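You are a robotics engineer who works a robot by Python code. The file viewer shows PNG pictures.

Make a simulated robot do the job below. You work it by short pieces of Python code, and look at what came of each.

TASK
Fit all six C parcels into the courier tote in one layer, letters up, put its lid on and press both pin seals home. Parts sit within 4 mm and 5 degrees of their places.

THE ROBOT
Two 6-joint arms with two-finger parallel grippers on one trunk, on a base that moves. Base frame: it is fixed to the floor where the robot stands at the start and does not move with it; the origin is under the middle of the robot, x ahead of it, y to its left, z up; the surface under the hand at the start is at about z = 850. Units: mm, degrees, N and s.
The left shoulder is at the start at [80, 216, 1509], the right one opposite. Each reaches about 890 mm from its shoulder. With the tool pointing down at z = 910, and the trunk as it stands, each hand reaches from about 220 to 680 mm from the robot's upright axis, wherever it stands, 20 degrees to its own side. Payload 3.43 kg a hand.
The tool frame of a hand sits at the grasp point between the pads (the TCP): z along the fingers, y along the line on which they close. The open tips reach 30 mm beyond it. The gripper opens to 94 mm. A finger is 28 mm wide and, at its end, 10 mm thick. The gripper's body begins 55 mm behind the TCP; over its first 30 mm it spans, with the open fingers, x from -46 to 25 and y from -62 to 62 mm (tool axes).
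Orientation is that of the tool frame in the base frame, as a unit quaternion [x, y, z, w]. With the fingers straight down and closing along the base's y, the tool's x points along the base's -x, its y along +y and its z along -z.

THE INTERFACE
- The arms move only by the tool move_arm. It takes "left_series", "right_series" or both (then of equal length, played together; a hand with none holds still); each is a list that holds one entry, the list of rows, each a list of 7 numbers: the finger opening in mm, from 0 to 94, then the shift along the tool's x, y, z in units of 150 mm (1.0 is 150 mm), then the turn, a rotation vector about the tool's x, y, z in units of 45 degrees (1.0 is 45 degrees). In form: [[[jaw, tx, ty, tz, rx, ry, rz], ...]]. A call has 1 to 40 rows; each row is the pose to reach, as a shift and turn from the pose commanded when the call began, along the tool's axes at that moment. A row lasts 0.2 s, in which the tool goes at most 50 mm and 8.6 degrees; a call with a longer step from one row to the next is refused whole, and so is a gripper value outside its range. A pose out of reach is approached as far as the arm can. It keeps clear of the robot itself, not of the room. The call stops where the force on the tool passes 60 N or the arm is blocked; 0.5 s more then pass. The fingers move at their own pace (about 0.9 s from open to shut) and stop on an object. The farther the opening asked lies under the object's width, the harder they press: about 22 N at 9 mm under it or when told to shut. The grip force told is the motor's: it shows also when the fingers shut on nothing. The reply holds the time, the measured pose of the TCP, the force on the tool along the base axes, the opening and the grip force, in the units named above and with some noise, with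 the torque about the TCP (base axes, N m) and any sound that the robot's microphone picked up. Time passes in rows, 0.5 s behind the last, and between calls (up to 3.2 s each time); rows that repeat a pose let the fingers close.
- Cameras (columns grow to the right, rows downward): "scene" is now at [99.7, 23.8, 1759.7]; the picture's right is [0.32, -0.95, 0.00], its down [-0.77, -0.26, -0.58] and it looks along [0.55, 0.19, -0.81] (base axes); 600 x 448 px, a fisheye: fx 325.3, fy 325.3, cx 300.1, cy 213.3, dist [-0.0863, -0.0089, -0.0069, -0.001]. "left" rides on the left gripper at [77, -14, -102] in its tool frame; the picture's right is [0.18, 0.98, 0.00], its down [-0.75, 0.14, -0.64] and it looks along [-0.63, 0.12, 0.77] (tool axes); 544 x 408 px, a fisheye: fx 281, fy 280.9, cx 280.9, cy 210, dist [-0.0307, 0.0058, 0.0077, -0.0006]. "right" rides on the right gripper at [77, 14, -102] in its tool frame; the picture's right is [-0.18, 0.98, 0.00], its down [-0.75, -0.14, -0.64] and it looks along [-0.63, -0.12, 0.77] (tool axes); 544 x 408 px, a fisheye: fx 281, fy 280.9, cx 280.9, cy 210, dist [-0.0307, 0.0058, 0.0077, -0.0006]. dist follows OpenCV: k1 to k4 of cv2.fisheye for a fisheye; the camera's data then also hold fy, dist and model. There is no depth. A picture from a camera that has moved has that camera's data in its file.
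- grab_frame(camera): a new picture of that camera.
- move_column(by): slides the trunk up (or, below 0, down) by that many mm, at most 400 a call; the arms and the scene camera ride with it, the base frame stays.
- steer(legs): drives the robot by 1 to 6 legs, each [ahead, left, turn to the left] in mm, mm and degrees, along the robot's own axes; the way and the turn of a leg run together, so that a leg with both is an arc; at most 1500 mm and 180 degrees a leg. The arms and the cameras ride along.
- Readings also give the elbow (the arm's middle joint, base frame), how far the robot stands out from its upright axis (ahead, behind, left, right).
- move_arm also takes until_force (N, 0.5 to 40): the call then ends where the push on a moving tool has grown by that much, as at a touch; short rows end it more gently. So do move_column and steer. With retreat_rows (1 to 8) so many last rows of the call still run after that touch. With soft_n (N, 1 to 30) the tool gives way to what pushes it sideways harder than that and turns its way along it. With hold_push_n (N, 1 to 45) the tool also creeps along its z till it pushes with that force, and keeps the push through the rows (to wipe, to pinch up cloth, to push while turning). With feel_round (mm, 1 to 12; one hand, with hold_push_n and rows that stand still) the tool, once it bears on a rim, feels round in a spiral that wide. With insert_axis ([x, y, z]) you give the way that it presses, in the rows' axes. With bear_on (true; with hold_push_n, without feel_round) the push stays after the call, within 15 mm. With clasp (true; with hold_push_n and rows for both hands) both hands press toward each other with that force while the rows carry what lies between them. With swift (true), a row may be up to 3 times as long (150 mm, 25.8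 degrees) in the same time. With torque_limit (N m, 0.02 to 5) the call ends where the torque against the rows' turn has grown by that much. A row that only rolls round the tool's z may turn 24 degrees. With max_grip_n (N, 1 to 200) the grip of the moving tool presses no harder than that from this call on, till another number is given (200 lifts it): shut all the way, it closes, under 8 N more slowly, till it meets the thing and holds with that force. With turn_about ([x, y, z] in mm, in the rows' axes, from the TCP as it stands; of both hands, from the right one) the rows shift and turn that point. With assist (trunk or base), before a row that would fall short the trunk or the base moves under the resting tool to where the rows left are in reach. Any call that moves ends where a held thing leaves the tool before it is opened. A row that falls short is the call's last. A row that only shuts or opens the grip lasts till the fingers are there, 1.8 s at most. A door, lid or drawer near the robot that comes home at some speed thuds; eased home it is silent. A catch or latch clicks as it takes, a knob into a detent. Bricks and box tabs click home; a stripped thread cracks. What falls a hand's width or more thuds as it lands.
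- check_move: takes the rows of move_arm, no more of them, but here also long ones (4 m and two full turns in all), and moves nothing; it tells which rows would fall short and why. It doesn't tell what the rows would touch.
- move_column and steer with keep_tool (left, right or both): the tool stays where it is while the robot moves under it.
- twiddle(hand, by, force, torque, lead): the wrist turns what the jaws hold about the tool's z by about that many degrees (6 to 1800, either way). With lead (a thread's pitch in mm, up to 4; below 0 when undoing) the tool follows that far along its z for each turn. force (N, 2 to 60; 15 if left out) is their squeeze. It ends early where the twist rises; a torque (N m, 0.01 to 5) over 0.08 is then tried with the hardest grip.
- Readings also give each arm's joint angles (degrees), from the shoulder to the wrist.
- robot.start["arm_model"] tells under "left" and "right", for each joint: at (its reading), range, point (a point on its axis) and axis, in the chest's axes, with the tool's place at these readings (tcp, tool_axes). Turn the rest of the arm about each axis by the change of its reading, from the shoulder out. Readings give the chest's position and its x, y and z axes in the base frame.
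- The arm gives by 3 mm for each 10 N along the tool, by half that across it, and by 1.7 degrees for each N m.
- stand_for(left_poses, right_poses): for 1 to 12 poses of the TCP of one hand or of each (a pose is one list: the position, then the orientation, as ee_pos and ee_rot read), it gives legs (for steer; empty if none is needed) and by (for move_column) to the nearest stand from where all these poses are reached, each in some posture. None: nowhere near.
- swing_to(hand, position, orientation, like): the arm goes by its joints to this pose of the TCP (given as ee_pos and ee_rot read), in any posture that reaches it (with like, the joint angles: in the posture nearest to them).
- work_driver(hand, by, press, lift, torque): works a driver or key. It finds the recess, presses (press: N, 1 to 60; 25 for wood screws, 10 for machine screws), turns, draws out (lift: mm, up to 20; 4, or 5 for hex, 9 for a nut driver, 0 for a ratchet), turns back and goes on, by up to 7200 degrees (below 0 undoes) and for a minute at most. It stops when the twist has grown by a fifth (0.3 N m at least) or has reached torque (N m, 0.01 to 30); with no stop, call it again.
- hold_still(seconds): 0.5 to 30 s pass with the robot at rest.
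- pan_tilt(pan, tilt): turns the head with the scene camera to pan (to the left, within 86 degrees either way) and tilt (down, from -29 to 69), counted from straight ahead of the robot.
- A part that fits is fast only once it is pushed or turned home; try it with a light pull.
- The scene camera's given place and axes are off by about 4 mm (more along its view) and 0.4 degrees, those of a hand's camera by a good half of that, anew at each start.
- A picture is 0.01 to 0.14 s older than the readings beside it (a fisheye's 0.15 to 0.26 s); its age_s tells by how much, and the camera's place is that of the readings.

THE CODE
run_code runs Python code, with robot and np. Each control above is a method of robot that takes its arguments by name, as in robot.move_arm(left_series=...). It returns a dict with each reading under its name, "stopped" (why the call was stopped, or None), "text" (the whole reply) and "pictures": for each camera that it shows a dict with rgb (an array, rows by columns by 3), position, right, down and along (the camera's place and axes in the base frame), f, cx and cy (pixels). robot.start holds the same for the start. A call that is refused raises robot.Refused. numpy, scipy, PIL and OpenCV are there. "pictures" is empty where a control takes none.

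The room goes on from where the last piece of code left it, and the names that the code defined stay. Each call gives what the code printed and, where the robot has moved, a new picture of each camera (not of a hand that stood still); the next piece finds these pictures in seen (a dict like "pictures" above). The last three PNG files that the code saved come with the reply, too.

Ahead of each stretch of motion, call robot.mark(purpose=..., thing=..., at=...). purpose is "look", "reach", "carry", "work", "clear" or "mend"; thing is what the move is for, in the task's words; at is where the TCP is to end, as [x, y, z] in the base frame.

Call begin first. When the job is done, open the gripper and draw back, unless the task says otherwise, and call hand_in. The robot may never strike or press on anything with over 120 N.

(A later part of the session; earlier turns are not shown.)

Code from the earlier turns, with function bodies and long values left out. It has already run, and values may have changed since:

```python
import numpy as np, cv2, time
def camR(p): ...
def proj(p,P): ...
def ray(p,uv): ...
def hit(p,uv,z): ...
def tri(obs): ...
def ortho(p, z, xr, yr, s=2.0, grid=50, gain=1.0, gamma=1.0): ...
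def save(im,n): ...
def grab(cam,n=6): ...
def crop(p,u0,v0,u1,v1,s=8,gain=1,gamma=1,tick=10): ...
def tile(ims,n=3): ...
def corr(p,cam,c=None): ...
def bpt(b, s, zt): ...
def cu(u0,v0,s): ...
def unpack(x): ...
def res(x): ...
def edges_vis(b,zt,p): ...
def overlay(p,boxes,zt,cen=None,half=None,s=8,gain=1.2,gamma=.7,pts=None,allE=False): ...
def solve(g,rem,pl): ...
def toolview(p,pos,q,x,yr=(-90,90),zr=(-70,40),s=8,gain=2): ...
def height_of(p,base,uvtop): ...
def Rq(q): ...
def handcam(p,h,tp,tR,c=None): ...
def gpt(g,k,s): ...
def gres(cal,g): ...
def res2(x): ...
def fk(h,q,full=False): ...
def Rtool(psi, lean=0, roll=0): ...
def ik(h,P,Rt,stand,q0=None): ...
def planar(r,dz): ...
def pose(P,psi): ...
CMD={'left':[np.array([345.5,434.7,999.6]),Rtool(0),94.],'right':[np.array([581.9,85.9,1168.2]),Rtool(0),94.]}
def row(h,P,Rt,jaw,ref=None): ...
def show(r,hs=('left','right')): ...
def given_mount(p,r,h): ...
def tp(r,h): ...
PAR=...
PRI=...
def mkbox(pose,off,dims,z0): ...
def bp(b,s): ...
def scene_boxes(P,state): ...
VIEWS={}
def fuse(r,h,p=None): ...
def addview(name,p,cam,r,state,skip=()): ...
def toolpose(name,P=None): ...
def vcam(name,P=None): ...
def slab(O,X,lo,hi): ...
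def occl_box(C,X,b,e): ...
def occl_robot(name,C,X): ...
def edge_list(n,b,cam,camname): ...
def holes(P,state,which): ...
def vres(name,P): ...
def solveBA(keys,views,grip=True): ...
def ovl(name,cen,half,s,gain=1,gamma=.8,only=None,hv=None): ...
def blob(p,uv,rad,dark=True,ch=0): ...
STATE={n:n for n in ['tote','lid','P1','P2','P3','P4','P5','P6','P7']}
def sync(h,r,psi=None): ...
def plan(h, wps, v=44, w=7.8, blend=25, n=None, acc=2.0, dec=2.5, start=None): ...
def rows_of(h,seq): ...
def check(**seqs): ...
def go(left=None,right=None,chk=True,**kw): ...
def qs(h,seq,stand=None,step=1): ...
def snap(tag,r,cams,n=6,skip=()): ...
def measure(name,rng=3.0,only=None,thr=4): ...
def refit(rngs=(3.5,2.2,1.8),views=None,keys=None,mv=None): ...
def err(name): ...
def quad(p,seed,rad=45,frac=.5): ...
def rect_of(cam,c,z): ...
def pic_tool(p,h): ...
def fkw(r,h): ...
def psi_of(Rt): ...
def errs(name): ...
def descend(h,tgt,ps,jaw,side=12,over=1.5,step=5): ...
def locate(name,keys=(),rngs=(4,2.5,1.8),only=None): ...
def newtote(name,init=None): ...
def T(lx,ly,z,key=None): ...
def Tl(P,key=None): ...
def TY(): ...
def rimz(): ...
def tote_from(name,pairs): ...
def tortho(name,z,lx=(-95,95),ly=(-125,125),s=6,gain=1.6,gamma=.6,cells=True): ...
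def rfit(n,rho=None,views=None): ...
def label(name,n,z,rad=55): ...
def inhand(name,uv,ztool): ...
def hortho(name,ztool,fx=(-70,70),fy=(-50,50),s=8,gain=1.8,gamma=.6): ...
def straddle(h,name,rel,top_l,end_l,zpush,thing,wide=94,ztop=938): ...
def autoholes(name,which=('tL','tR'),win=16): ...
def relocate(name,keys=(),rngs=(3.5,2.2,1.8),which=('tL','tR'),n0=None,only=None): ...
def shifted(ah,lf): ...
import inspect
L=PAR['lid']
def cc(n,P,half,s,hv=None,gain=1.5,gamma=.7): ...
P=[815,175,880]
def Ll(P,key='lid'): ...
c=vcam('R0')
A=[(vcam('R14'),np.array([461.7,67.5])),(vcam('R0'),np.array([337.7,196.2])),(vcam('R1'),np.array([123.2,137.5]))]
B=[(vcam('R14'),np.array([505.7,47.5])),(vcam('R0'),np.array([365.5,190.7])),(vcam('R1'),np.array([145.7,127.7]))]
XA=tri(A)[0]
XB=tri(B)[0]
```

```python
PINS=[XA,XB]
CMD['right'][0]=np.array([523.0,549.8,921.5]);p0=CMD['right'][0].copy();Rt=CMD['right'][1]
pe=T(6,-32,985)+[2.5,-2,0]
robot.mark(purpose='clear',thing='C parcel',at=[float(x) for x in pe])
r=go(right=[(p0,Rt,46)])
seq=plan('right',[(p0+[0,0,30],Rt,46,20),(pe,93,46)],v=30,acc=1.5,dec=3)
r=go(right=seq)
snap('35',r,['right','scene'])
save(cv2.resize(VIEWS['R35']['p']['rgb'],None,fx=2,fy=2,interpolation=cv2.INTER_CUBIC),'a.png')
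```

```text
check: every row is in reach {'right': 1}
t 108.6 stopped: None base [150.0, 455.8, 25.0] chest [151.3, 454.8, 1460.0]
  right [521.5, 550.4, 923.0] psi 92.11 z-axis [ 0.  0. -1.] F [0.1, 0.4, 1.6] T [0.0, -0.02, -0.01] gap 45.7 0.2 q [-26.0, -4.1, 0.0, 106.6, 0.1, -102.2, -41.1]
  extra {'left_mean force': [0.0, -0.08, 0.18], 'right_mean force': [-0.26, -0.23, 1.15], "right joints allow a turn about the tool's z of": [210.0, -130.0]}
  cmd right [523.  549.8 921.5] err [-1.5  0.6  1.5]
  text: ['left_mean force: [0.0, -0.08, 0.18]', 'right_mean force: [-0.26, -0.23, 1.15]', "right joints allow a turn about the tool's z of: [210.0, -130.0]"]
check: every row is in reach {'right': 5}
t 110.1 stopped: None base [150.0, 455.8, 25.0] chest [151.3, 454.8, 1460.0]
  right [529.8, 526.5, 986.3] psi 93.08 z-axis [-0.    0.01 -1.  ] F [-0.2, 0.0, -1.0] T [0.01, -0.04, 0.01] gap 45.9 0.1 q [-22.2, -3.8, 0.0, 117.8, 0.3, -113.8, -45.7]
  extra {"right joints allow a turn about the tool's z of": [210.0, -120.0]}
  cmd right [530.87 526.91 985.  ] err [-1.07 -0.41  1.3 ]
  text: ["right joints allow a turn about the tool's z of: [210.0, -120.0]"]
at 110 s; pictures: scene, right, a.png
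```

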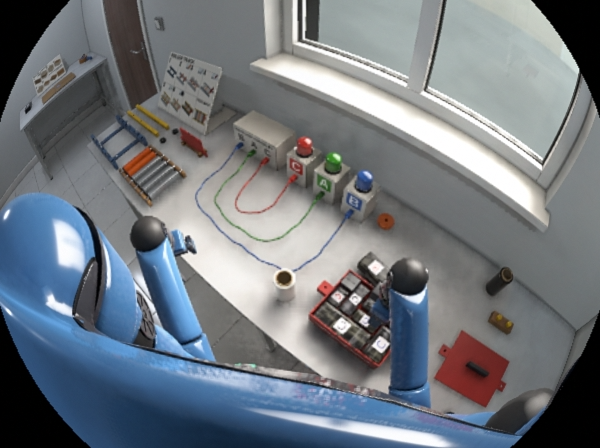

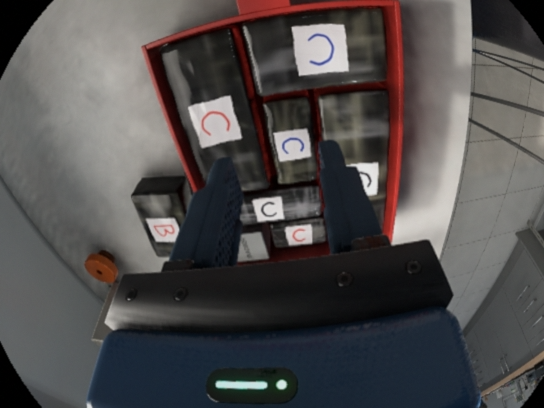

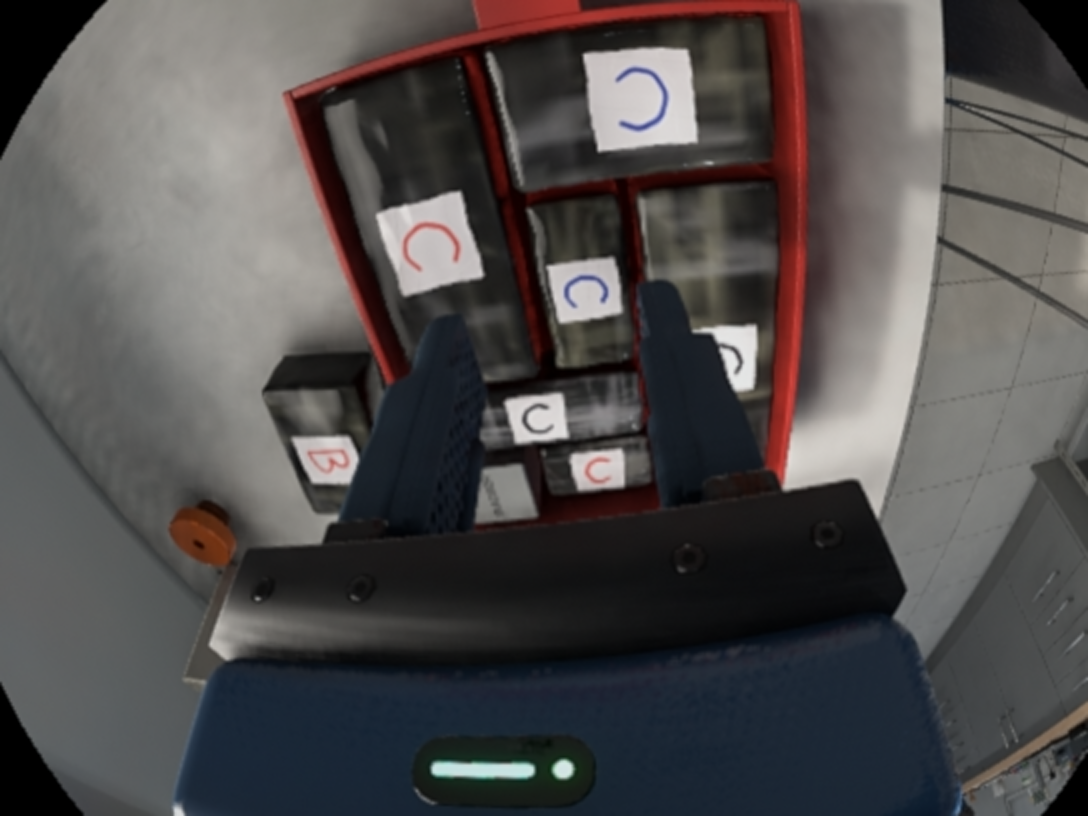

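```python
relocate('R35',which=(),n0=PAR['n_R34'].copy(),only=['tote','cav','lugR','blk'])
print(errs('R35'))
a=tortho('R35',884,s=4,cells=False,gain=1.2,gamma=.7)
b=ovl('R35',(260,140),200,3,hv=140)
save(a,'a.png');save(b,'b.png')
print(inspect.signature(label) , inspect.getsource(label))
```

```text
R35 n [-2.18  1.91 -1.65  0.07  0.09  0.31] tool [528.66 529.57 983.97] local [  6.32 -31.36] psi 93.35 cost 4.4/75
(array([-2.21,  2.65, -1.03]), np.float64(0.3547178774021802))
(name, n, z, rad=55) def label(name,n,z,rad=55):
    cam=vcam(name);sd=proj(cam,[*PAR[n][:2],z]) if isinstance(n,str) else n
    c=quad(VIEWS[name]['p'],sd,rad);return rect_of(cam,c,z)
at 110 s; pictures: a.png, b.png
```

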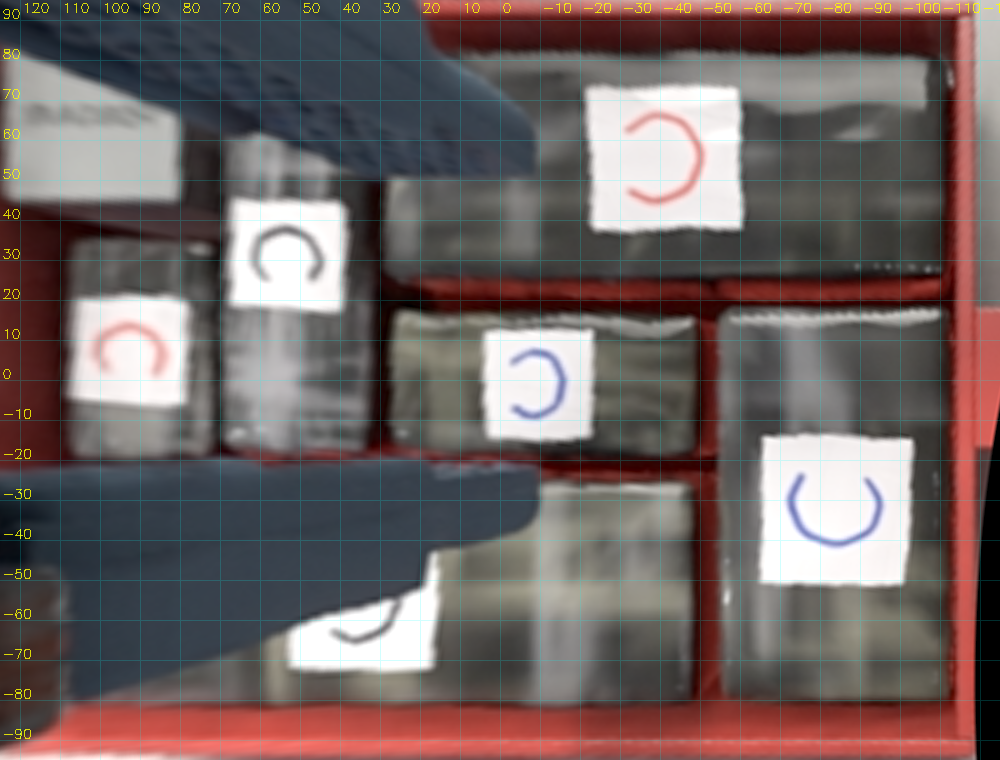

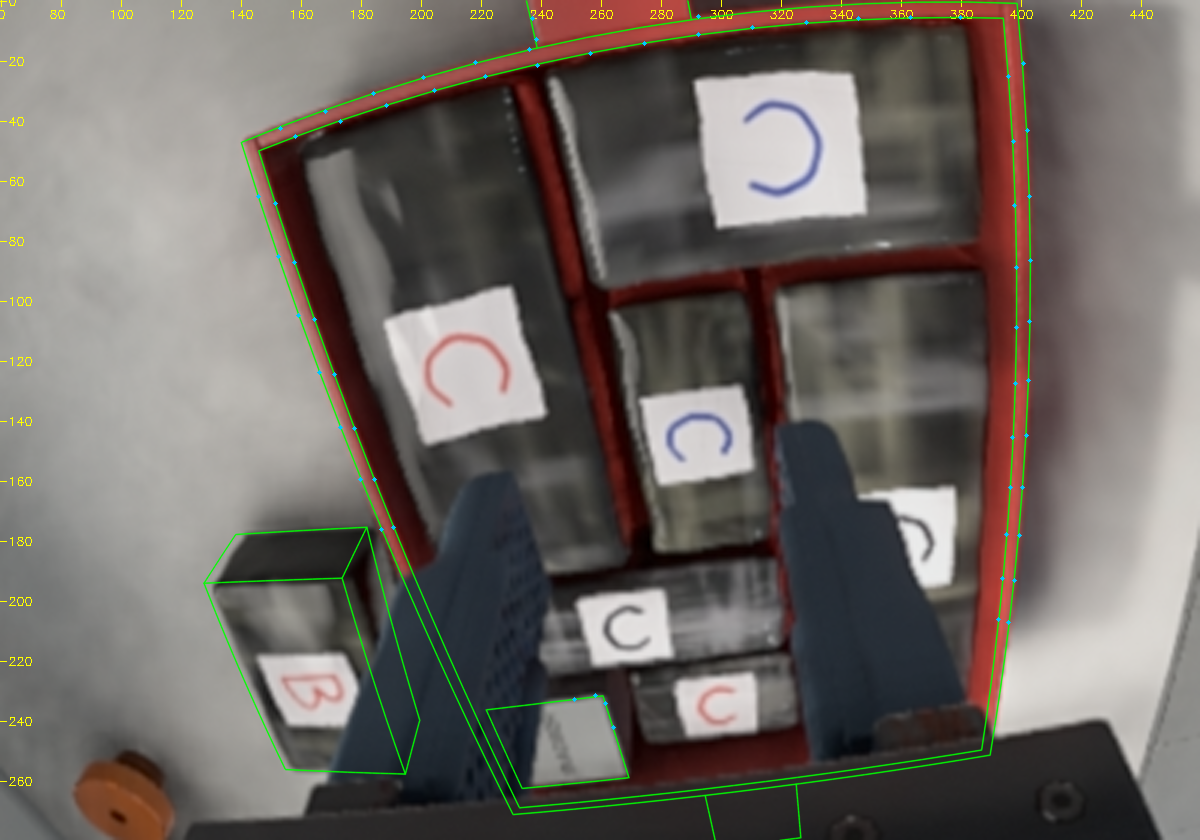

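```python
L=PAR['lid'];pe=np.array([L[0]+.5,L[1]-1.0,935.])
seq=plan('right',[((615,400,985),93.5,40,120),((pe[0],pe[1],972),L[2],40,28),(pe,L[2],40)],v=46,acc=2,dec=4.5)
qs('right',seq)
if check(right=seq):
    robot.mark(purpose='reach',thing='tote lid',at=[float(pe[0]),float(pe[1]),889.])
    r=go(right=seq,chk=False)
    snap('36',r,['right']);addview('S36',grab('scene',24),'scene',r,STATE,())
```

```text
right q min [ -21.   -7.  108.   -0. -114.  -73.    0.] max [  47.   -3.  120.    0. -105.  -25.    0.]
check: every row is in reach {'right': 19}
t 114.3 stopped: None base [150.0, 455.8, 25.0] chest [151.5, 454.8, 1460.1]
  right [620.1, 166.8, 933.5] psi 4.13 z-axis [-0.  0. -1.] F [-0.1, -0.5, -0.6] T [0.02, -0.02, 0.02] gap 40.0 0.0 q [47.6, -3.7, 0.0, 108.1, 0.1, -104.6, -26.8]
  extra {"right joints allow a turn about the tool's z of": [190.0, -140.0]}
  cmd right [620.04 165.89 935.  ] err [ 0.06  0.91 -1.5 ]
  text: ["right joints allow a turn about the tool's z of: [190.0, -140.0]"]
at 114 s; pictures: scene, right
```

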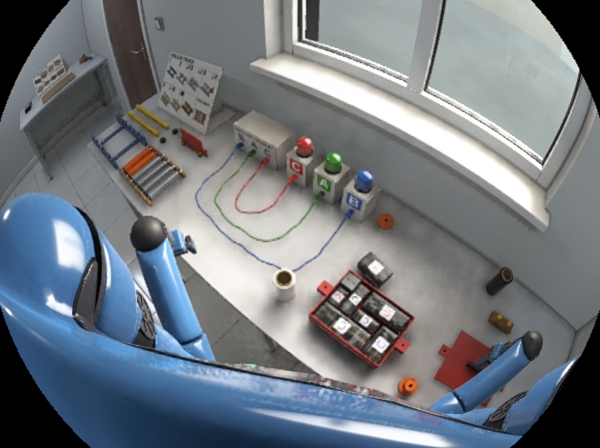

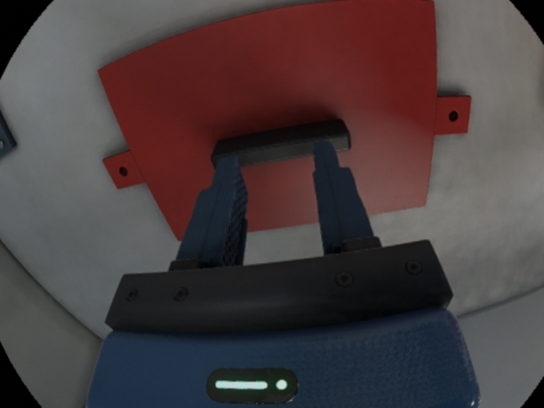

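```python
_sb=scene_boxes
def scene_boxes(P,state):
    o=_sb(P,state)
    if 'lid' in state and 'hdl' in P:
        v=P[state['lid']];z0=o['lid'][6]+o['lid'][5];k=P['hdl']
        o['hdl']=mkbox(v,(k[3],k[4]),k[:3],z0)
    return o
PAR['hdl']=np.array([12,88.7,24.7,0,0.])
relocate('R36',which=('lL','lR'),only=['lid','tabL','tabR'])
print(errs('R36'))
for v in ('R36','R25','R0'):
    measure(v,2.5,['hdl'])
s=solveBA(['hdl','n_R36'],['R36','R25','R0'],False)
print(PAR['hdl'],PAR['n_R36'],s.cost,len(s.fun))
save(ovl('R36',(281,125),210,3,hv=125,gain=2,gamma=.7),'a.png')
save(ovl('R36',(281,145),80,8,hv=40,gain=2.5,gamma=.7),'b.png')
```

```text
hole lL [453.  115.8] pred [451.7 114. ]
hole lR [122.9 170.9] pred [122.5 169.3]
R36 n [-1.01 -0.64  0.01  0.01  0.13  0.03] tool [619.54 166.42 933.41] local [  80.86 -398.21] psi 4.15 cost 17.7/85
(array([-0.49,  0.52, -1.59]), np.float64(-0.14268423547593745))
[11.21 88.62 26.36 -0.56  0.25] [-1.08 -0.63  0.02  0.01  0.11  0.03] 86.35683967215141 528
at 114 s; pictures: a.png, b.png
```

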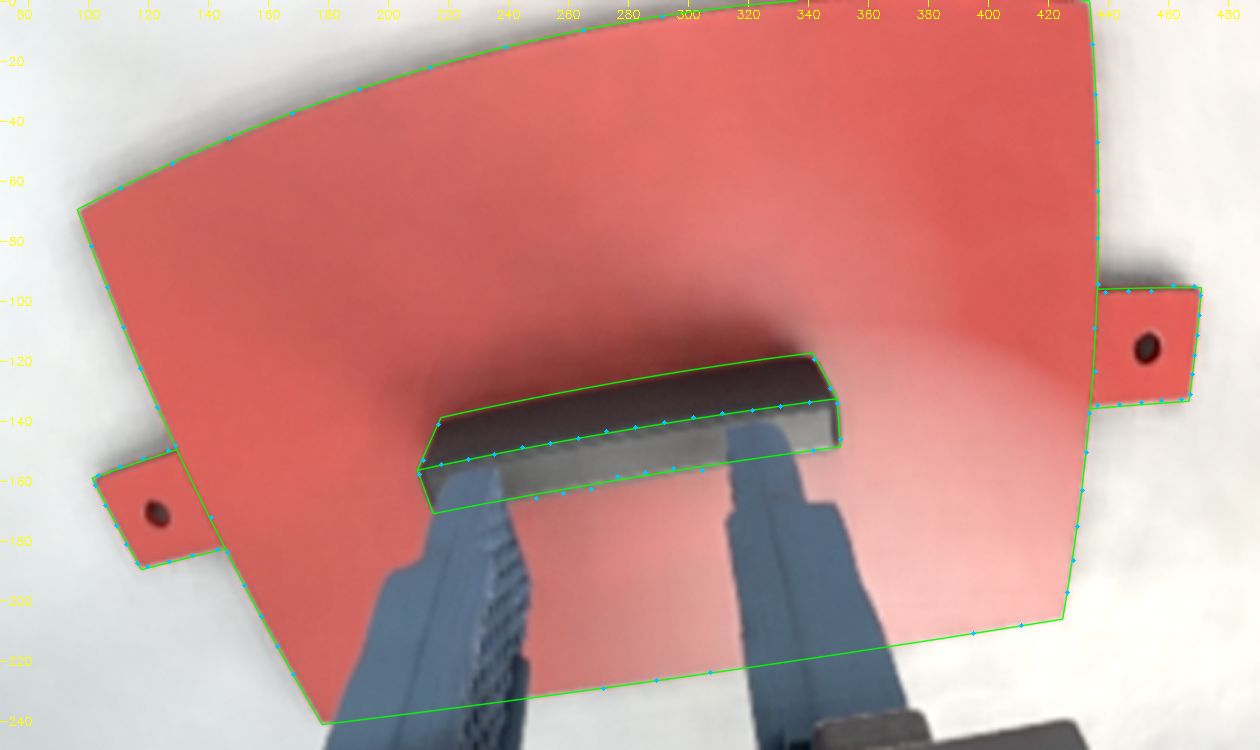

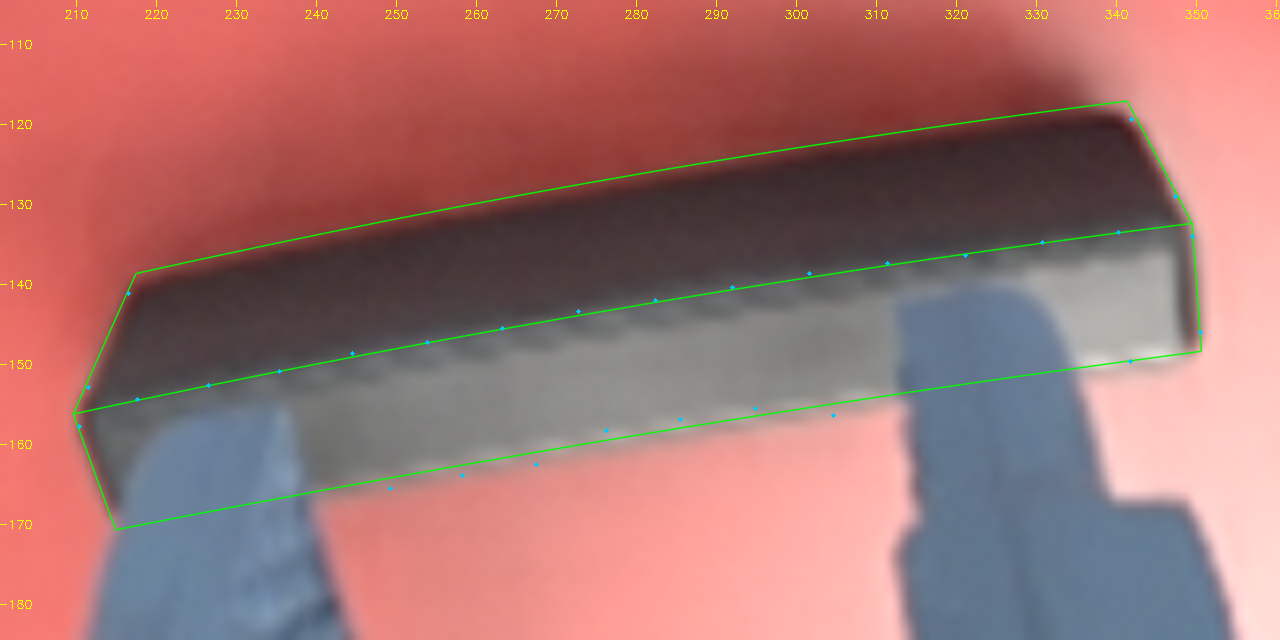

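```python
p0=CMD['right'][0].copy();Rt=Rtool(4.4)
p2=p0+[0.2,0.5,0];p2[2]=889
robot.mark(purpose='reach',thing='tote lid',at=[float(x) for x in p2])
seq=plan('right',[(p0+[.2,.5,-10],Rt,94,4),(p2,Rt,94)],v=4.8,acc=3,dec=2.5)
print([round(s[0][2],1) for s in seq])
r=go(right=seq,until_force=3)
snap('37',r,['right'])
relocate('R37',which=('lL','lR'),only=['lid','tabL','tabR'],n0=PAR['n_R36'].copy())
print(errs('R37'),Ll(toolpose('R37')[0]))
save(ovl('R37',(272,150),272,2,hv=150,gain=2,gamma=.7),'a.png')
```

```text
[np.float64(934.3), np.float64(932.0), np.float64(928.3), np.float64(923.8), np.float64(919.3), np.float64(914.8), np.float64(910.3), np.float64(905.8), np.float64(901.3), np.float64(896.9), np.float64(892.6), np.float64(889.9), np.float64(889.0)]
check: every row is in reach {'right': 13}
t 118.1 stopped: None base [150.0, 455.8, 25.0] chest [151.3, 454.7, 1460.1]
  right [618.3, 166.9, 889.4] psi 4.13 z-axis [-0.  0. -1.] F [-0.4, 0.4, 1.1] T [-0.08, 0.04, -0.05] gap 93.8 0.0 q [47.5, -4.3, 0.0, 100.7, 0.0, -96.5, -26.7]
  extra {"right joints allow a turn about the tool's z of": [200.0, -140.0]}
  cmd right [620.24 166.39 889.  ] err [-1.94  0.51  0.4 ]
  text: ["right joints allow a turn about the tool's z of: [200.0, -140.0]"]
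hole lL [484.3 143.2] pred [483.3 143.5]
hole lR [ 97.  204.5] pred [100.3 204.2]
R37 n [-0.01  0.77 -1.3  -0.03  0.07  0.07] tool [619.29 167.81 887.86] local [  80.67 -396.81] psi 4.19 cost 22.4/74
(array([-0.94,  1.41, -1.14]), np.float64(-0.20526500950547089)) [-0.17  0.93]
at 118 s; pictures: scene, right, a.png
```

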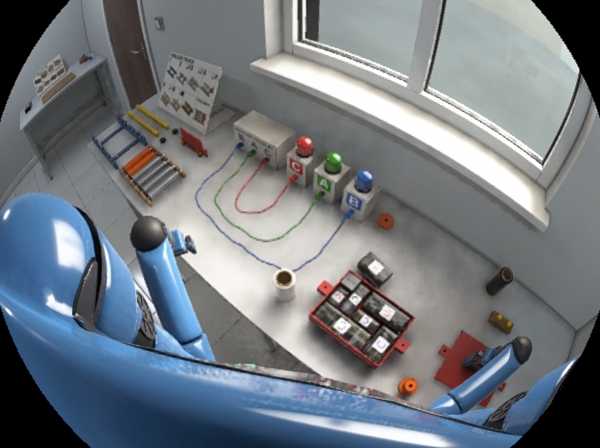

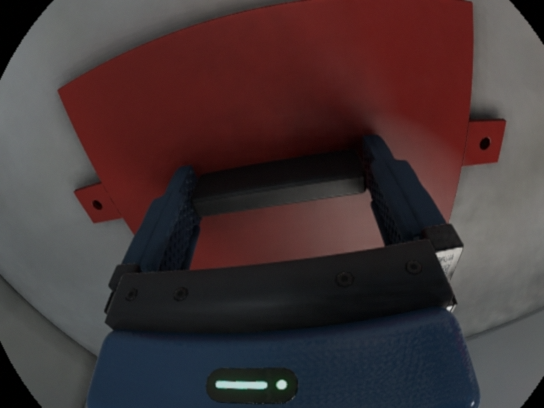

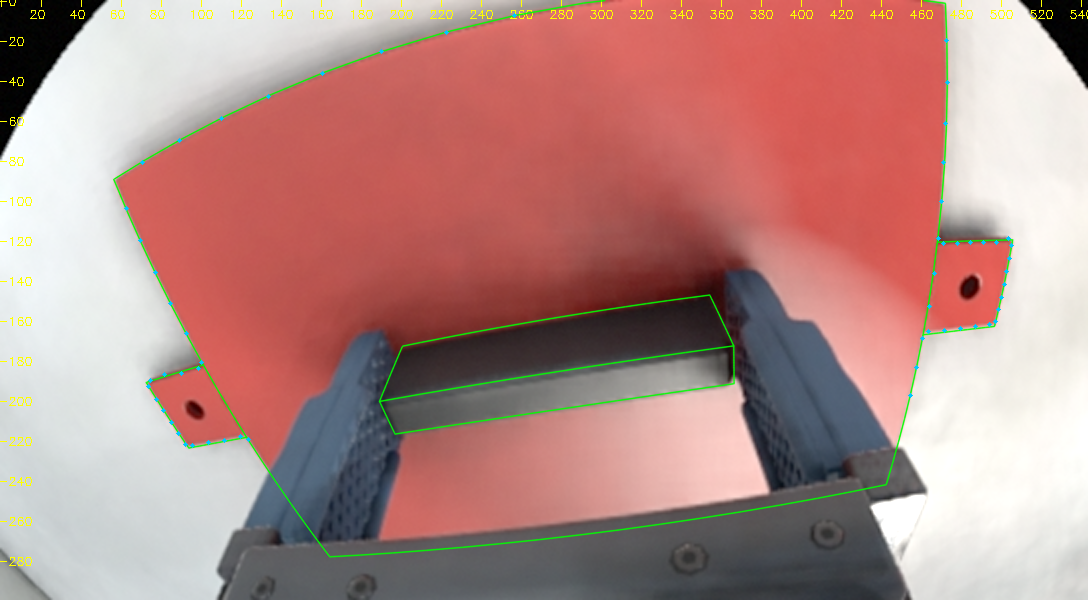

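```python
p0=CMD['right'][0].copy();Rt=CMD['right'][1]
pe=T(0,0,951)+[2.0,-2.0,0]
seq=plan('right',[(p0+[0,0,80],Rt,76,45),((615,390,978),3.5,76,110),((pe[0],pe[1],976),2.3,76,20),(pe,2.3,76)],v=38,acc=3,dec=5,start=[p0,Rt,76])
qs('right',seq)
if check(right=seq):
    robot.mark(purpose='carry',thing='tote lid',at=[float(pe[0]),float(pe[1]),940.])
    r=go(right=[(p0,Rt,76)],chk=False)
    if 84<r['right_gripper_gap' if 'right_gripper_gap' in r else [k for k in r if 'right' in k and ('open' in k or 'gap' in k)][0]]<92:
        r=go(right=seq,chk=False)
        snap('38',r,['right']);addview('S38',grab('scene',24),'scene',r,STATE,())
        save(crop(VIEWS['R38']['p'],0,0,544,408,2,1.8,.7,tick=20),'a.png')
```

```text
right q min [ -27.   -7.  102.   -0. -112.  -27.    0.] max [ 47.  -2. 119.   0. -97.  50.   0.]
check: every row is in reach {'right': 17}
t 118.9 stopped: None base [150.0, 455.8, 25.0] chest [151.3, 454.7, 1460.1]
  right [618.5, 166.9, 889.4] psi 4.13 z-axis [ 0.  0. -1.] F [-0.5, 0.1, 1.0] T [-0.02, -0.08, 0.01] gap 89.9 21.5 q [47.4, -4.3, 0.0, 100.7, 0.0, -96.5, -26.6]
  extra {'left_mean force': [0.17, -0.33, -0.44], 'right_mean force': [0.21, 0.0, 0.65], "right joints allow a turn about the tool's z of": [200.0, -140.0]}
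  cmd right [620.24 166.39 889.  ] err [-1.74  0.51  0.4 ]
  text: ['left_mean force: [0.17, -0.33, -0.44]', 'right_mean force: [0.21, 0.0, 0.65]', "right joints allow a turn about the tool's z of: [200.0, -140.0]"]
t 122.8 stopped: None base [150.0, 455.8, 25.0] chest [151.6, 454.9, 1460.0]
  right [523.3, 557.3, 951.8] psi 2.52 z-axis [-0.    0.01 -1.  ] F [0.7, -0.1, -2.1] T [0.03, -0.01, 0.01] gap 89.9 22.5 q [-26.7, -2.4, 0.0, 110.0, 0.3, -107.4, 49.3]
  extra {"right joints allow a turn about the tool's z of": [120.0, -220.0]}
  cmd right [522.94 558.61 951.  ] err [ 0.36 -1.31  0.8 ]
  text: ["right joints allow a turn about the tool's z of: [120.0, -220.0]"]
at 123 s; pictures: scene, right, a.png
```

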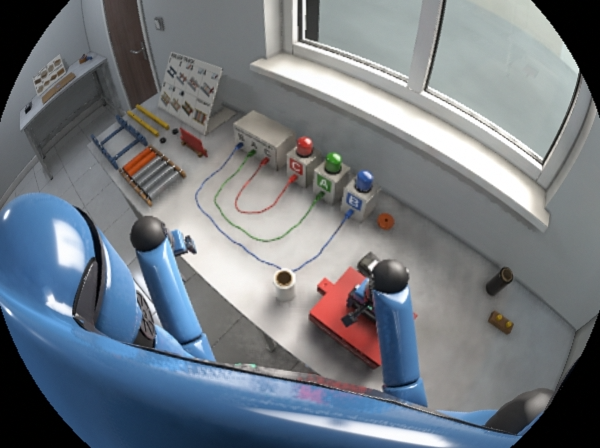

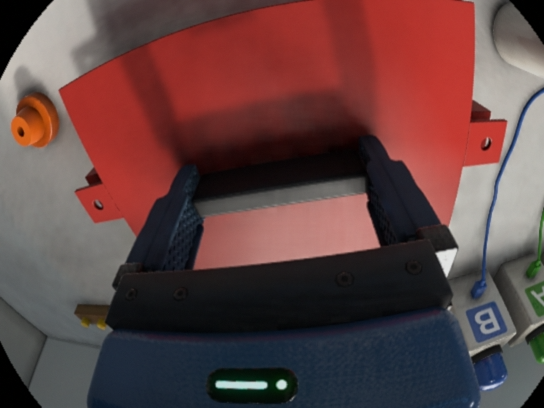

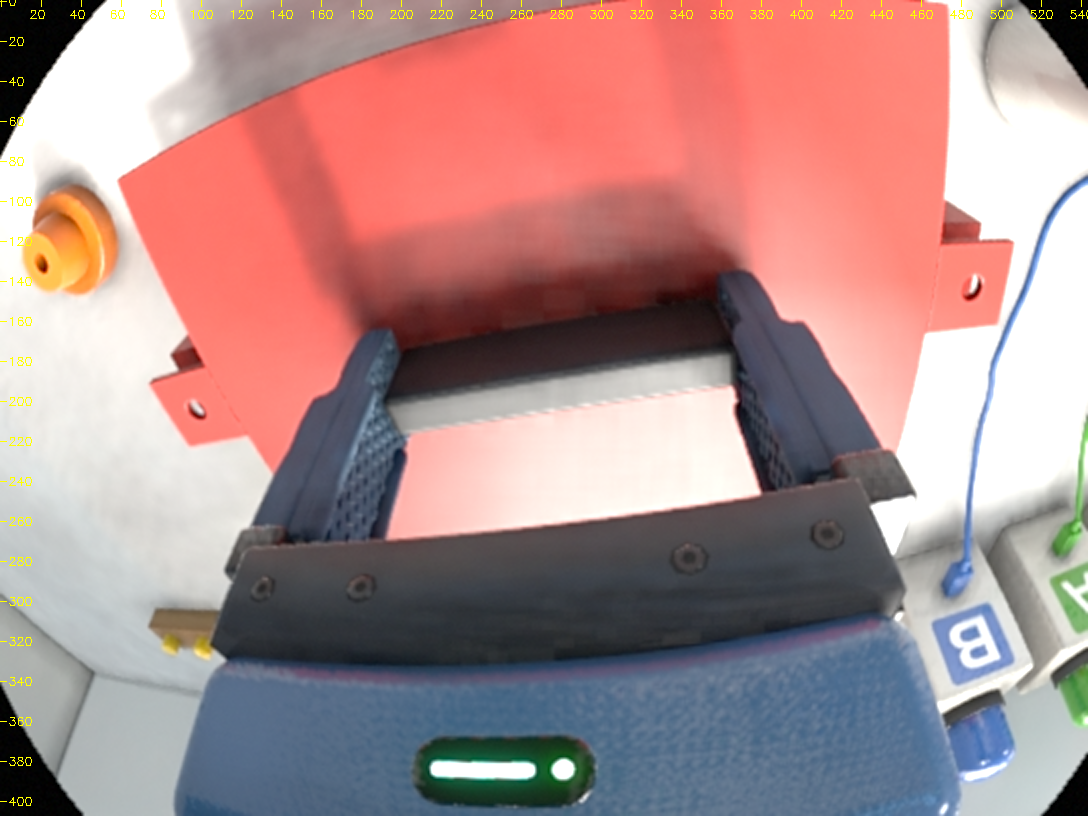

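```python
import copy
def lidview(tag):
    v=VIEWS[tag];VIEWS[tag+'h']={**v,'state':{'lid':'lid'},'tp':VIEWS['R37']['tp'],'obs':{},'pts':[]};PAR['n_'+tag+'h']=PAR['n_R37'].copy()
    PRI['n_'+tag+'h']=(np.zeros(6),[2.5,2.5,1.5,.5,.5,.6]);n=tag+'h'
    for rng in (3.5,2.2,1.8): measure(n,rng,['lid','tabL','tabR']);s=solveBA(['n_'+n],[n],False)
    P,Rt=toolpose(n);print(n,'tool in lid',Ll(P),P[2],'psi',psi_of(Rt)-PAR['lid'][2],'z-axis',Rt[:,2],s.cost,len(s.fun))
    return vcam(n)
c=lidview('R38')
zb=PAR['zt'][0];zt_=zb+PAR['lidD'][2]
def draw(c,cen,half,s,segs,gain=1.8,gamma=.7,hv=None):
    hv=hv or half;H,W=c['rgb'].shape[:2];u0=int(min(max(cen[0]-half,0),W-2*half));v0=int(min(max(cen[1]-hv,0),H-2*hv))
    im=crop(c,u0,v0,u0+2*half,v0+2*hv,s,gain,gamma,tick=5 if s>=12 else 10)
    for A,B,col in segs:
        uv=proj(c,np.linspace(A,B,12));cv2.polylines(im,[np.int32(((uv-[u0,v0]+.5)*s-.5)*16)],False,col,1,cv2.LINE_AA,4)
    return im
def lugsegs(h,key='lid',off=(0,0,0)):
    o=[];W,Lh,H,w,lw,ll,lh=PAR['toteD']
    for s in(1,-1):
        f=lambda x,y,z:T(x+off[0]-np.radians(off[2])*y,y+off[1],z,key)
        y0,y1=s*Lh/2,s*(Lh/2+ll);z1=zb-h;z0=z1-lh
        o+=[(f(-lw/2,y0,z1),f(-lw/2,y1,z1),(0,255,0)),(f(-lw/2,y1,z1),f(-lw/2,y1,z0),(0,255,0)),(f(-lw/2,y0,z0),f(-lw/2,y1,z0),(0,255,0)),(f(-lw/2,y1,z1),f(lw/2,y1,z1),(0,255,0))]
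    return o
sg=lugsegs(12)
save(tile([draw(c,(95,190),28,12,[]),draw(c,(485,125),28,12,[]),draw(c,(95,190),28,12,sg),draw(c,(485,125),28,12,sg)],2),'a.png')
```

```text
R38h tool in lid [-0.34  0.13] 887.9004990445679 psi -0.20249048947860615 z-axis [-0. -0. -1.] 17.386596290380933 75
at 123 s; pictures: a.png
```

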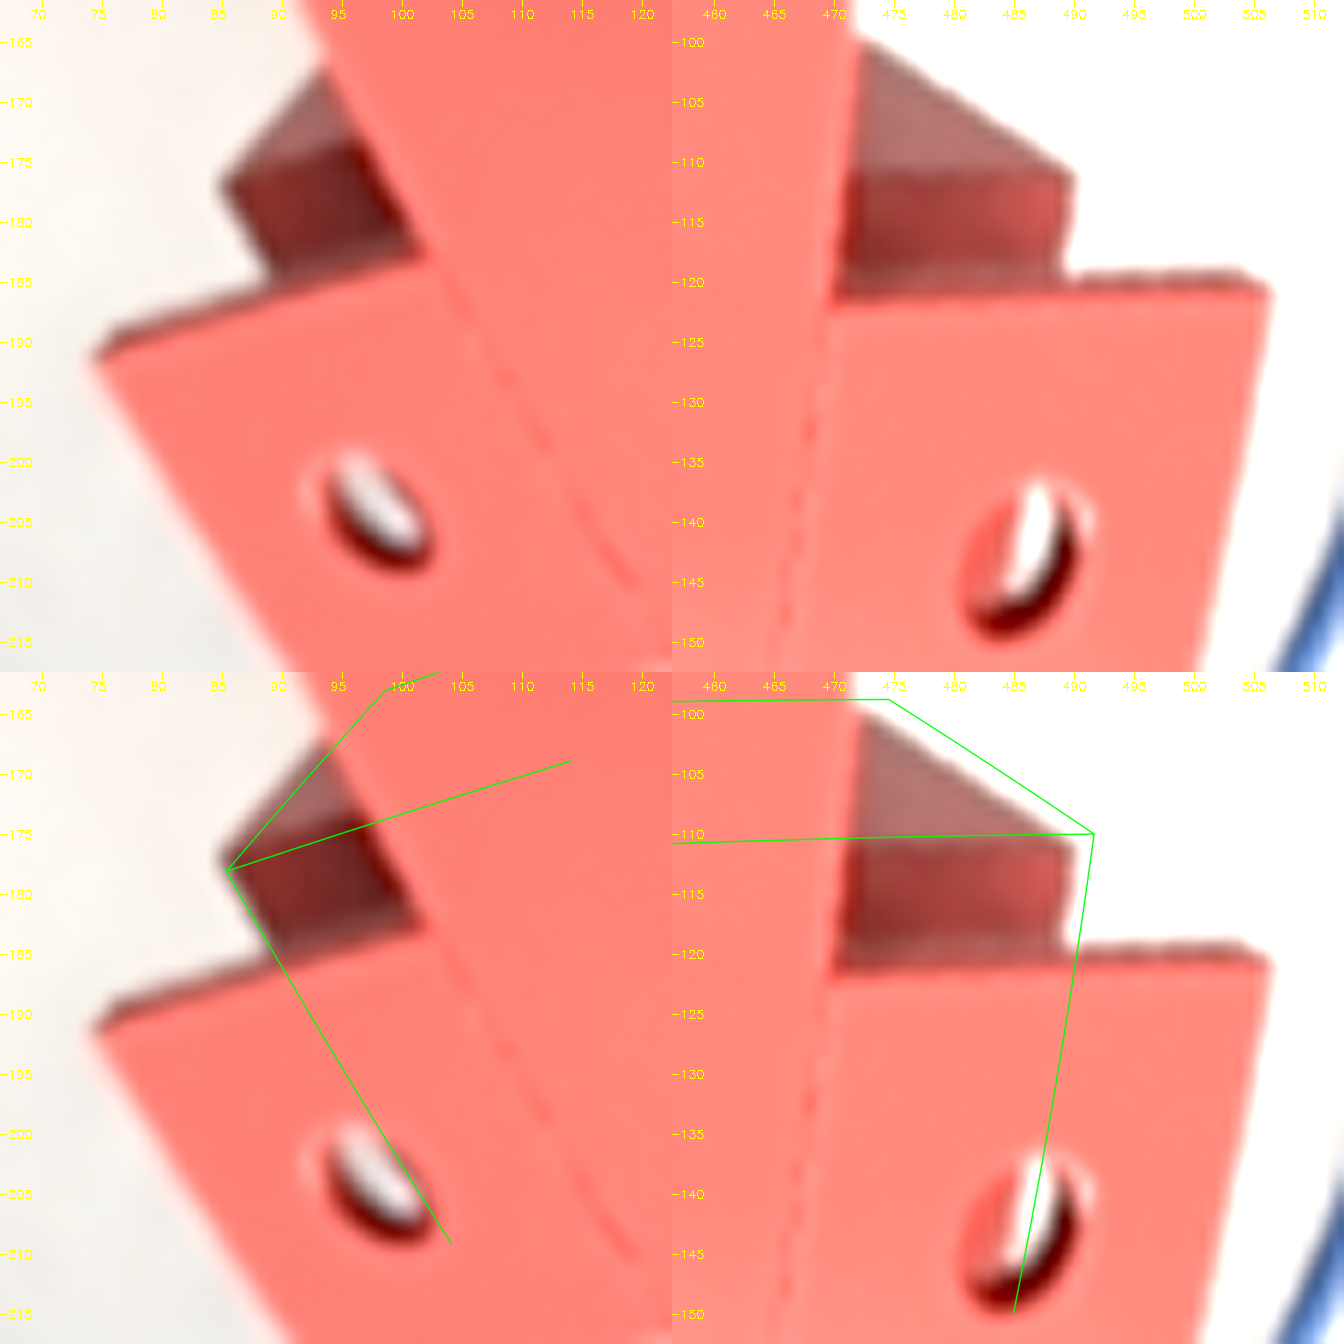

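```python
for nm,uv in (('tabR top',(74.3,191.0)),('tabL top',(506.6,120.0))): print(nm,Ll(hit(c,np.array(uv),zt_)))
for th in (2.5,3,3.5,4.8):
    print('th',th,[Ll(hit(c,np.array(uv),zt_-th)).round(2) for uv in((76.3,188.7),(503.7,118.0))])
for d in (15,16,17,18):
    A,B=[Ll(hit(c,np.array(uv),zt_-d)) for uv in((84.9,177.0),(490.2,111.0))]
    print('depth',d,A.round(2),B.round(2),'len',np.linalg.norm(A-B).round(2),'mid',((A+B)/2).round(2),'yaw',np.degrees(np.arctan2(-(B-A)[0],(B-A)[1])).round(2))
# tilt of the tool by readings
print(VIEWS['R38']['tp'][1][:,2],VIEWS['R37']['tp'][1][:,2])
print(VIEWS['R38']['tp'][0])
```

```text
tabR top [ -16.08 -150.84]
tabL top [-16.06 150.94]
th 2.5 [array([ -16.22, -150.25]), array([-16.36, 150.22])]
th 3 [array([ -15.99, -150.86]), array([-16.13, 150.7 ])]
th 3.5 [array([ -15.76, -151.47]), array([-15.9 , 151.19])]
th 4.8 [array([ -15.15, -153.05]), array([-15.29, 152.44])]
depth 15 [ -17.81 -148.26] [-16.05 147.56] len 295.82 mid [-16.93  -0.35] yaw -0.34
depth 16 [ -17.39 -149.36] [-15.62 148.42] len 297.79 mid [-16.51  -0.47] yaw -0.34
depth 17 [ -16.97 -150.46] [-15.2  149.29] len 299.76 mid [-16.08  -0.59] yaw -0.34
depth 18 [ -16.56 -151.56] [-14.77 150.16] len 301.73 mid [-15.66  -0.7 ] yaw -0.34
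[-0.    0.01 -1.  ] [-0.  0. -1.]
[523.98 557.76 951.3 ]
at 123 s; pictures: none, as the robot has not moved
```

```python
p0=CMD['right'][0].copy();Rt=Rtool(2.3-.35)
p2=p0+[0.5,-0.5,-18]
robot.mark(purpose='carry',thing='tote lid',at=[float(p2[0]),float(p2[1]),936.])
seq=plan('right',[(p0+[.5,-.5,-6],Rt,76,3),(p2,Rt,76)],v=3.2,acc=1,dec=3.5)
print([round(float(s[0][2]),1) for s in seq])
r=go(right=seq,until_force=5)
snap('39',r,['right']);addview('S39',grab('scene',24),'scene',r,STATE,())
c=lidview('R39')
sg=lugsegs(-1.8)
save(tile([draw(c,(95,190),28,12,[]),draw(c,(485,125),28,12,[]),draw(c,(95,190),28,12,sg),draw(c,(485,125),28,12,sg)],2),'a.png')
```

```text
[949.4, 946.3, 943.2, 940.1, 937.0, 934.8, 933.4, 933.0]
check: every row is in reach {'right': 8}
t 124.8 stopped: stopped in row 8 (right hand): the force on the tool changed by as much as was asked; the commanded pose now lies on the row's line, as far along as the tool got base [150.0, 455.8, 25.0] chest [151.5, 454.8, 1460.0]
  right [524.0, 559.0, 938.6] psi 1.95 z-axis [-0.  0. -1.] F [0.2, -0.4, -1.2] T [-0.17, -0.04, 0.03] gap 89.9 22.3 q [-26.8, -2.5, 0.0, 107.7, 0.1, -105.2, 49.8]
  extra {"right joints allow a turn about the tool's z of": [120.0, -220.0], 'stopped in row 8 (right hand)': "the force on the tool changed by as much as was asked; the commanded pose now lies on the row's line, as far along as the tool got"}
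  cmd right [524.  559.  938.6] err [0. 0. 0.]
  text: ["right joints allow a turn about the tool's z of: [120.0, -220.0]", "stopped in row 8 (right hand): the force on the tool changed by as much as was asked; the commanded pose now lies on the row's line, as far along as the tool got"]
R39h tool in lid [-0.03  0.18] 887.8055871951176 psi -0.11841944865970788 z-axis [-0. -0. -1.] 16.892305936249812 75
at 125 s; pictures: scene, right, a.png
```

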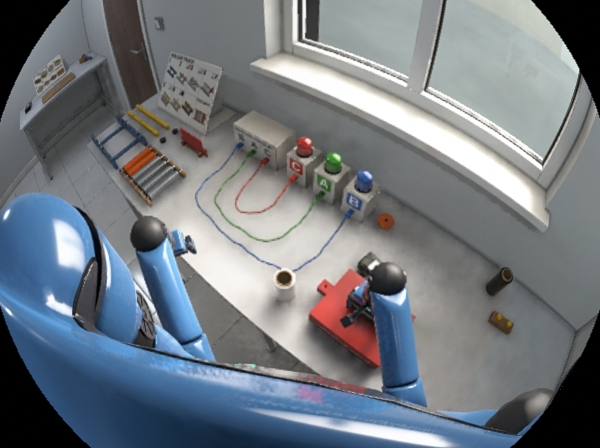

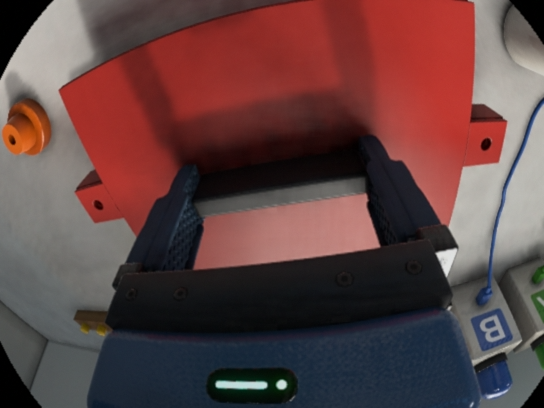

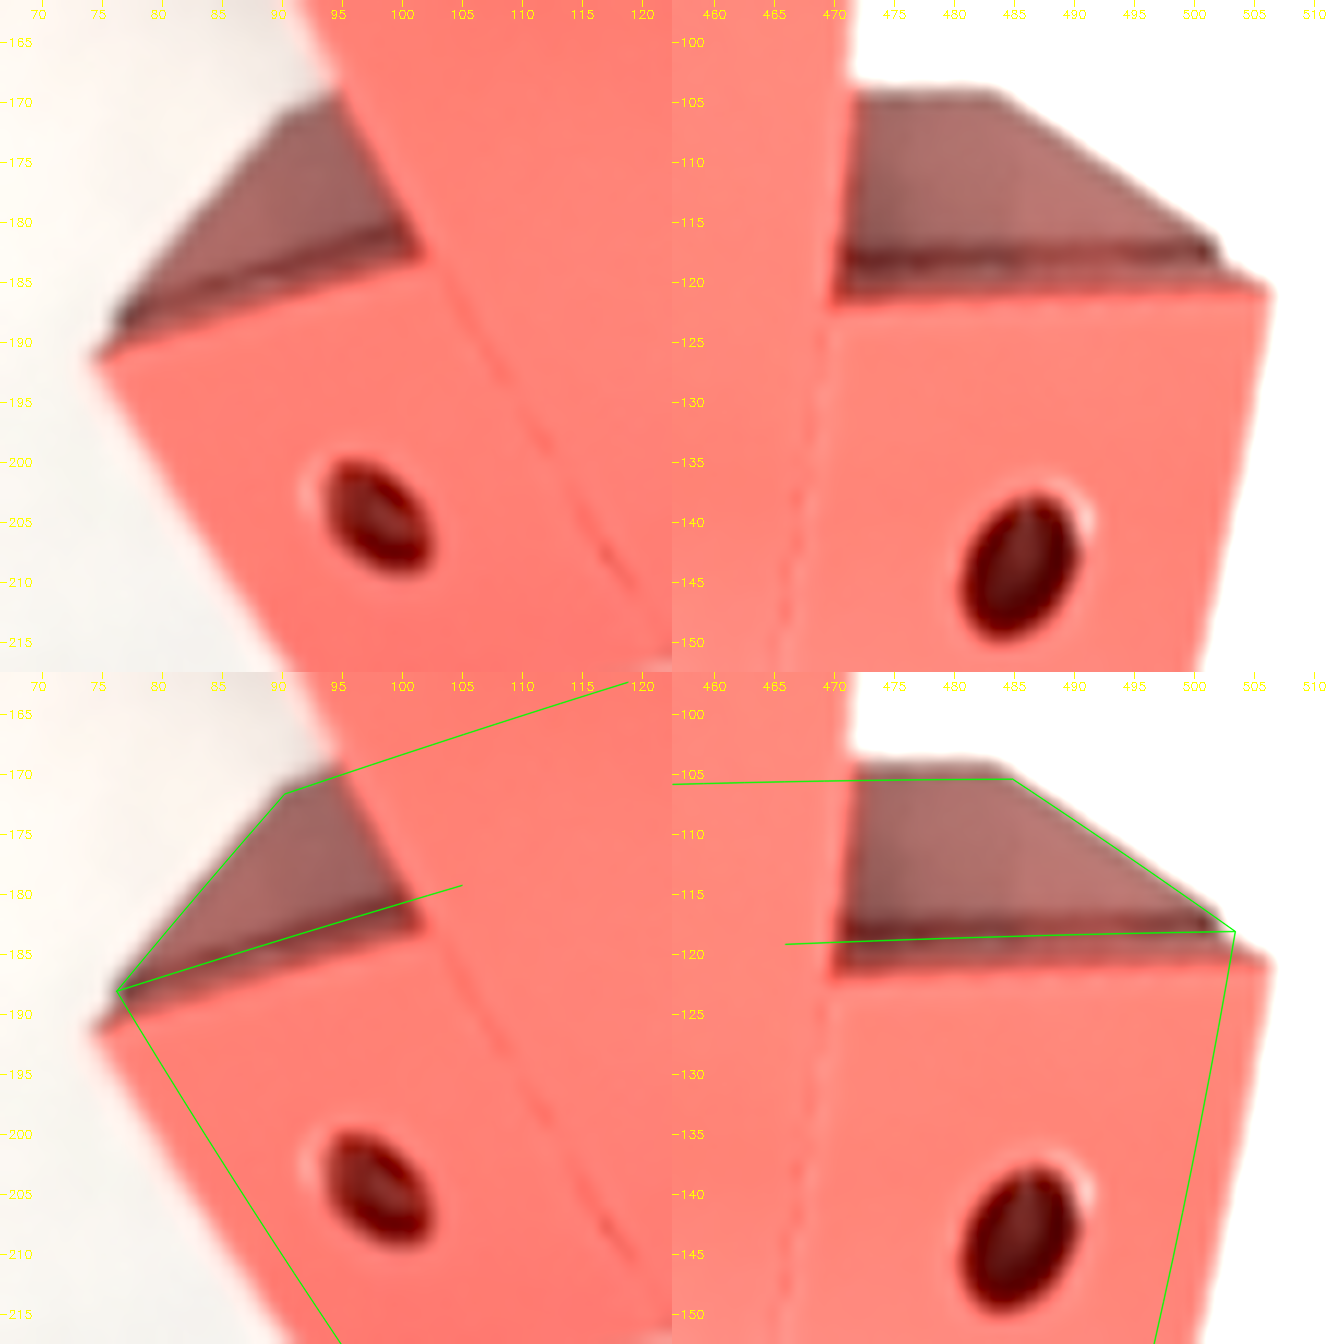

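```python
for d in (3,3.5,4,4.5,5):
    A,B=[Ll(hit(c,np.array(uv),zt_-d)) for uv in((76.0,187.5),(502.0,116.4))]
    print('depth',d,A.round(2),B.round(2),'len',np.linalg.norm(A-B).round(2),'mid',((A+B)/2).round(2),'yaw',np.degrees(np.arctan2(-(B-A)[0],(B-A)[1])).round(2))
for d in (25,26,27):
    A,B=[Ll(hit(c,np.array(uv),zt_-d)) for uv in((90.2,170.8),(483.5,103.9))]
    print('depth',d,A.round(2),B.round(2),'len',np.linalg.norm(A-B).round(2),'mid',((A+B)/2).round(2))
save(tile([draw(c,(88,183),16,20,[],gain=1.3,gamma=.8),draw(c,(492,116),16,20,[],gain=1.3,gamma=.8)],2),'a.png')
# scene camera: before / after
S0_,S1_=VIEWS['S36']['p'],VIEWS['S39']['p']
save(tile([crop(S0_,300,260,400,375,7,1.3,.8),crop(S1_,300,260,400,375,7,1.3,.8)],2),'b.png')
```

```text
depth 3 [ -16.56 -150.27] [-17.27 148.76] len 299.03 mid [-16.92  -0.76] yaw 0.14
depth 3.5 [ -16.33 -150.88] [-17.05 149.23] len 300.11 mid [-16.69  -0.82] yaw 0.14
depth 4 [ -16.1  -151.48] [-16.82 149.71] len 301.19 mid [-16.46  -0.89] yaw 0.14
depth 4.5 [ -15.87 -152.09] [-16.59 150.18] len 302.27 mid [-16.23  -0.95] yaw 0.14
depth 5 [ -15.64 -152.69] [-16.37 150.66] len 303.36 mid [-16.    -1.02] yaw 0.14
depth 25 [ -16.9  -149.55] [-17.35 148.58] len 298.13 mid [-17.13  -0.48]
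depth 26 [ -16.51 -150.59] [-16.96 149.4 ] len 299.99 mid [-16.73  -0.59]
depth 27 [ -16.11 -151.63] [-16.57 150.22] len 301.85 mid [-16.34  -0.7 ]
at 125 s; pictures: a.png, b.png
```

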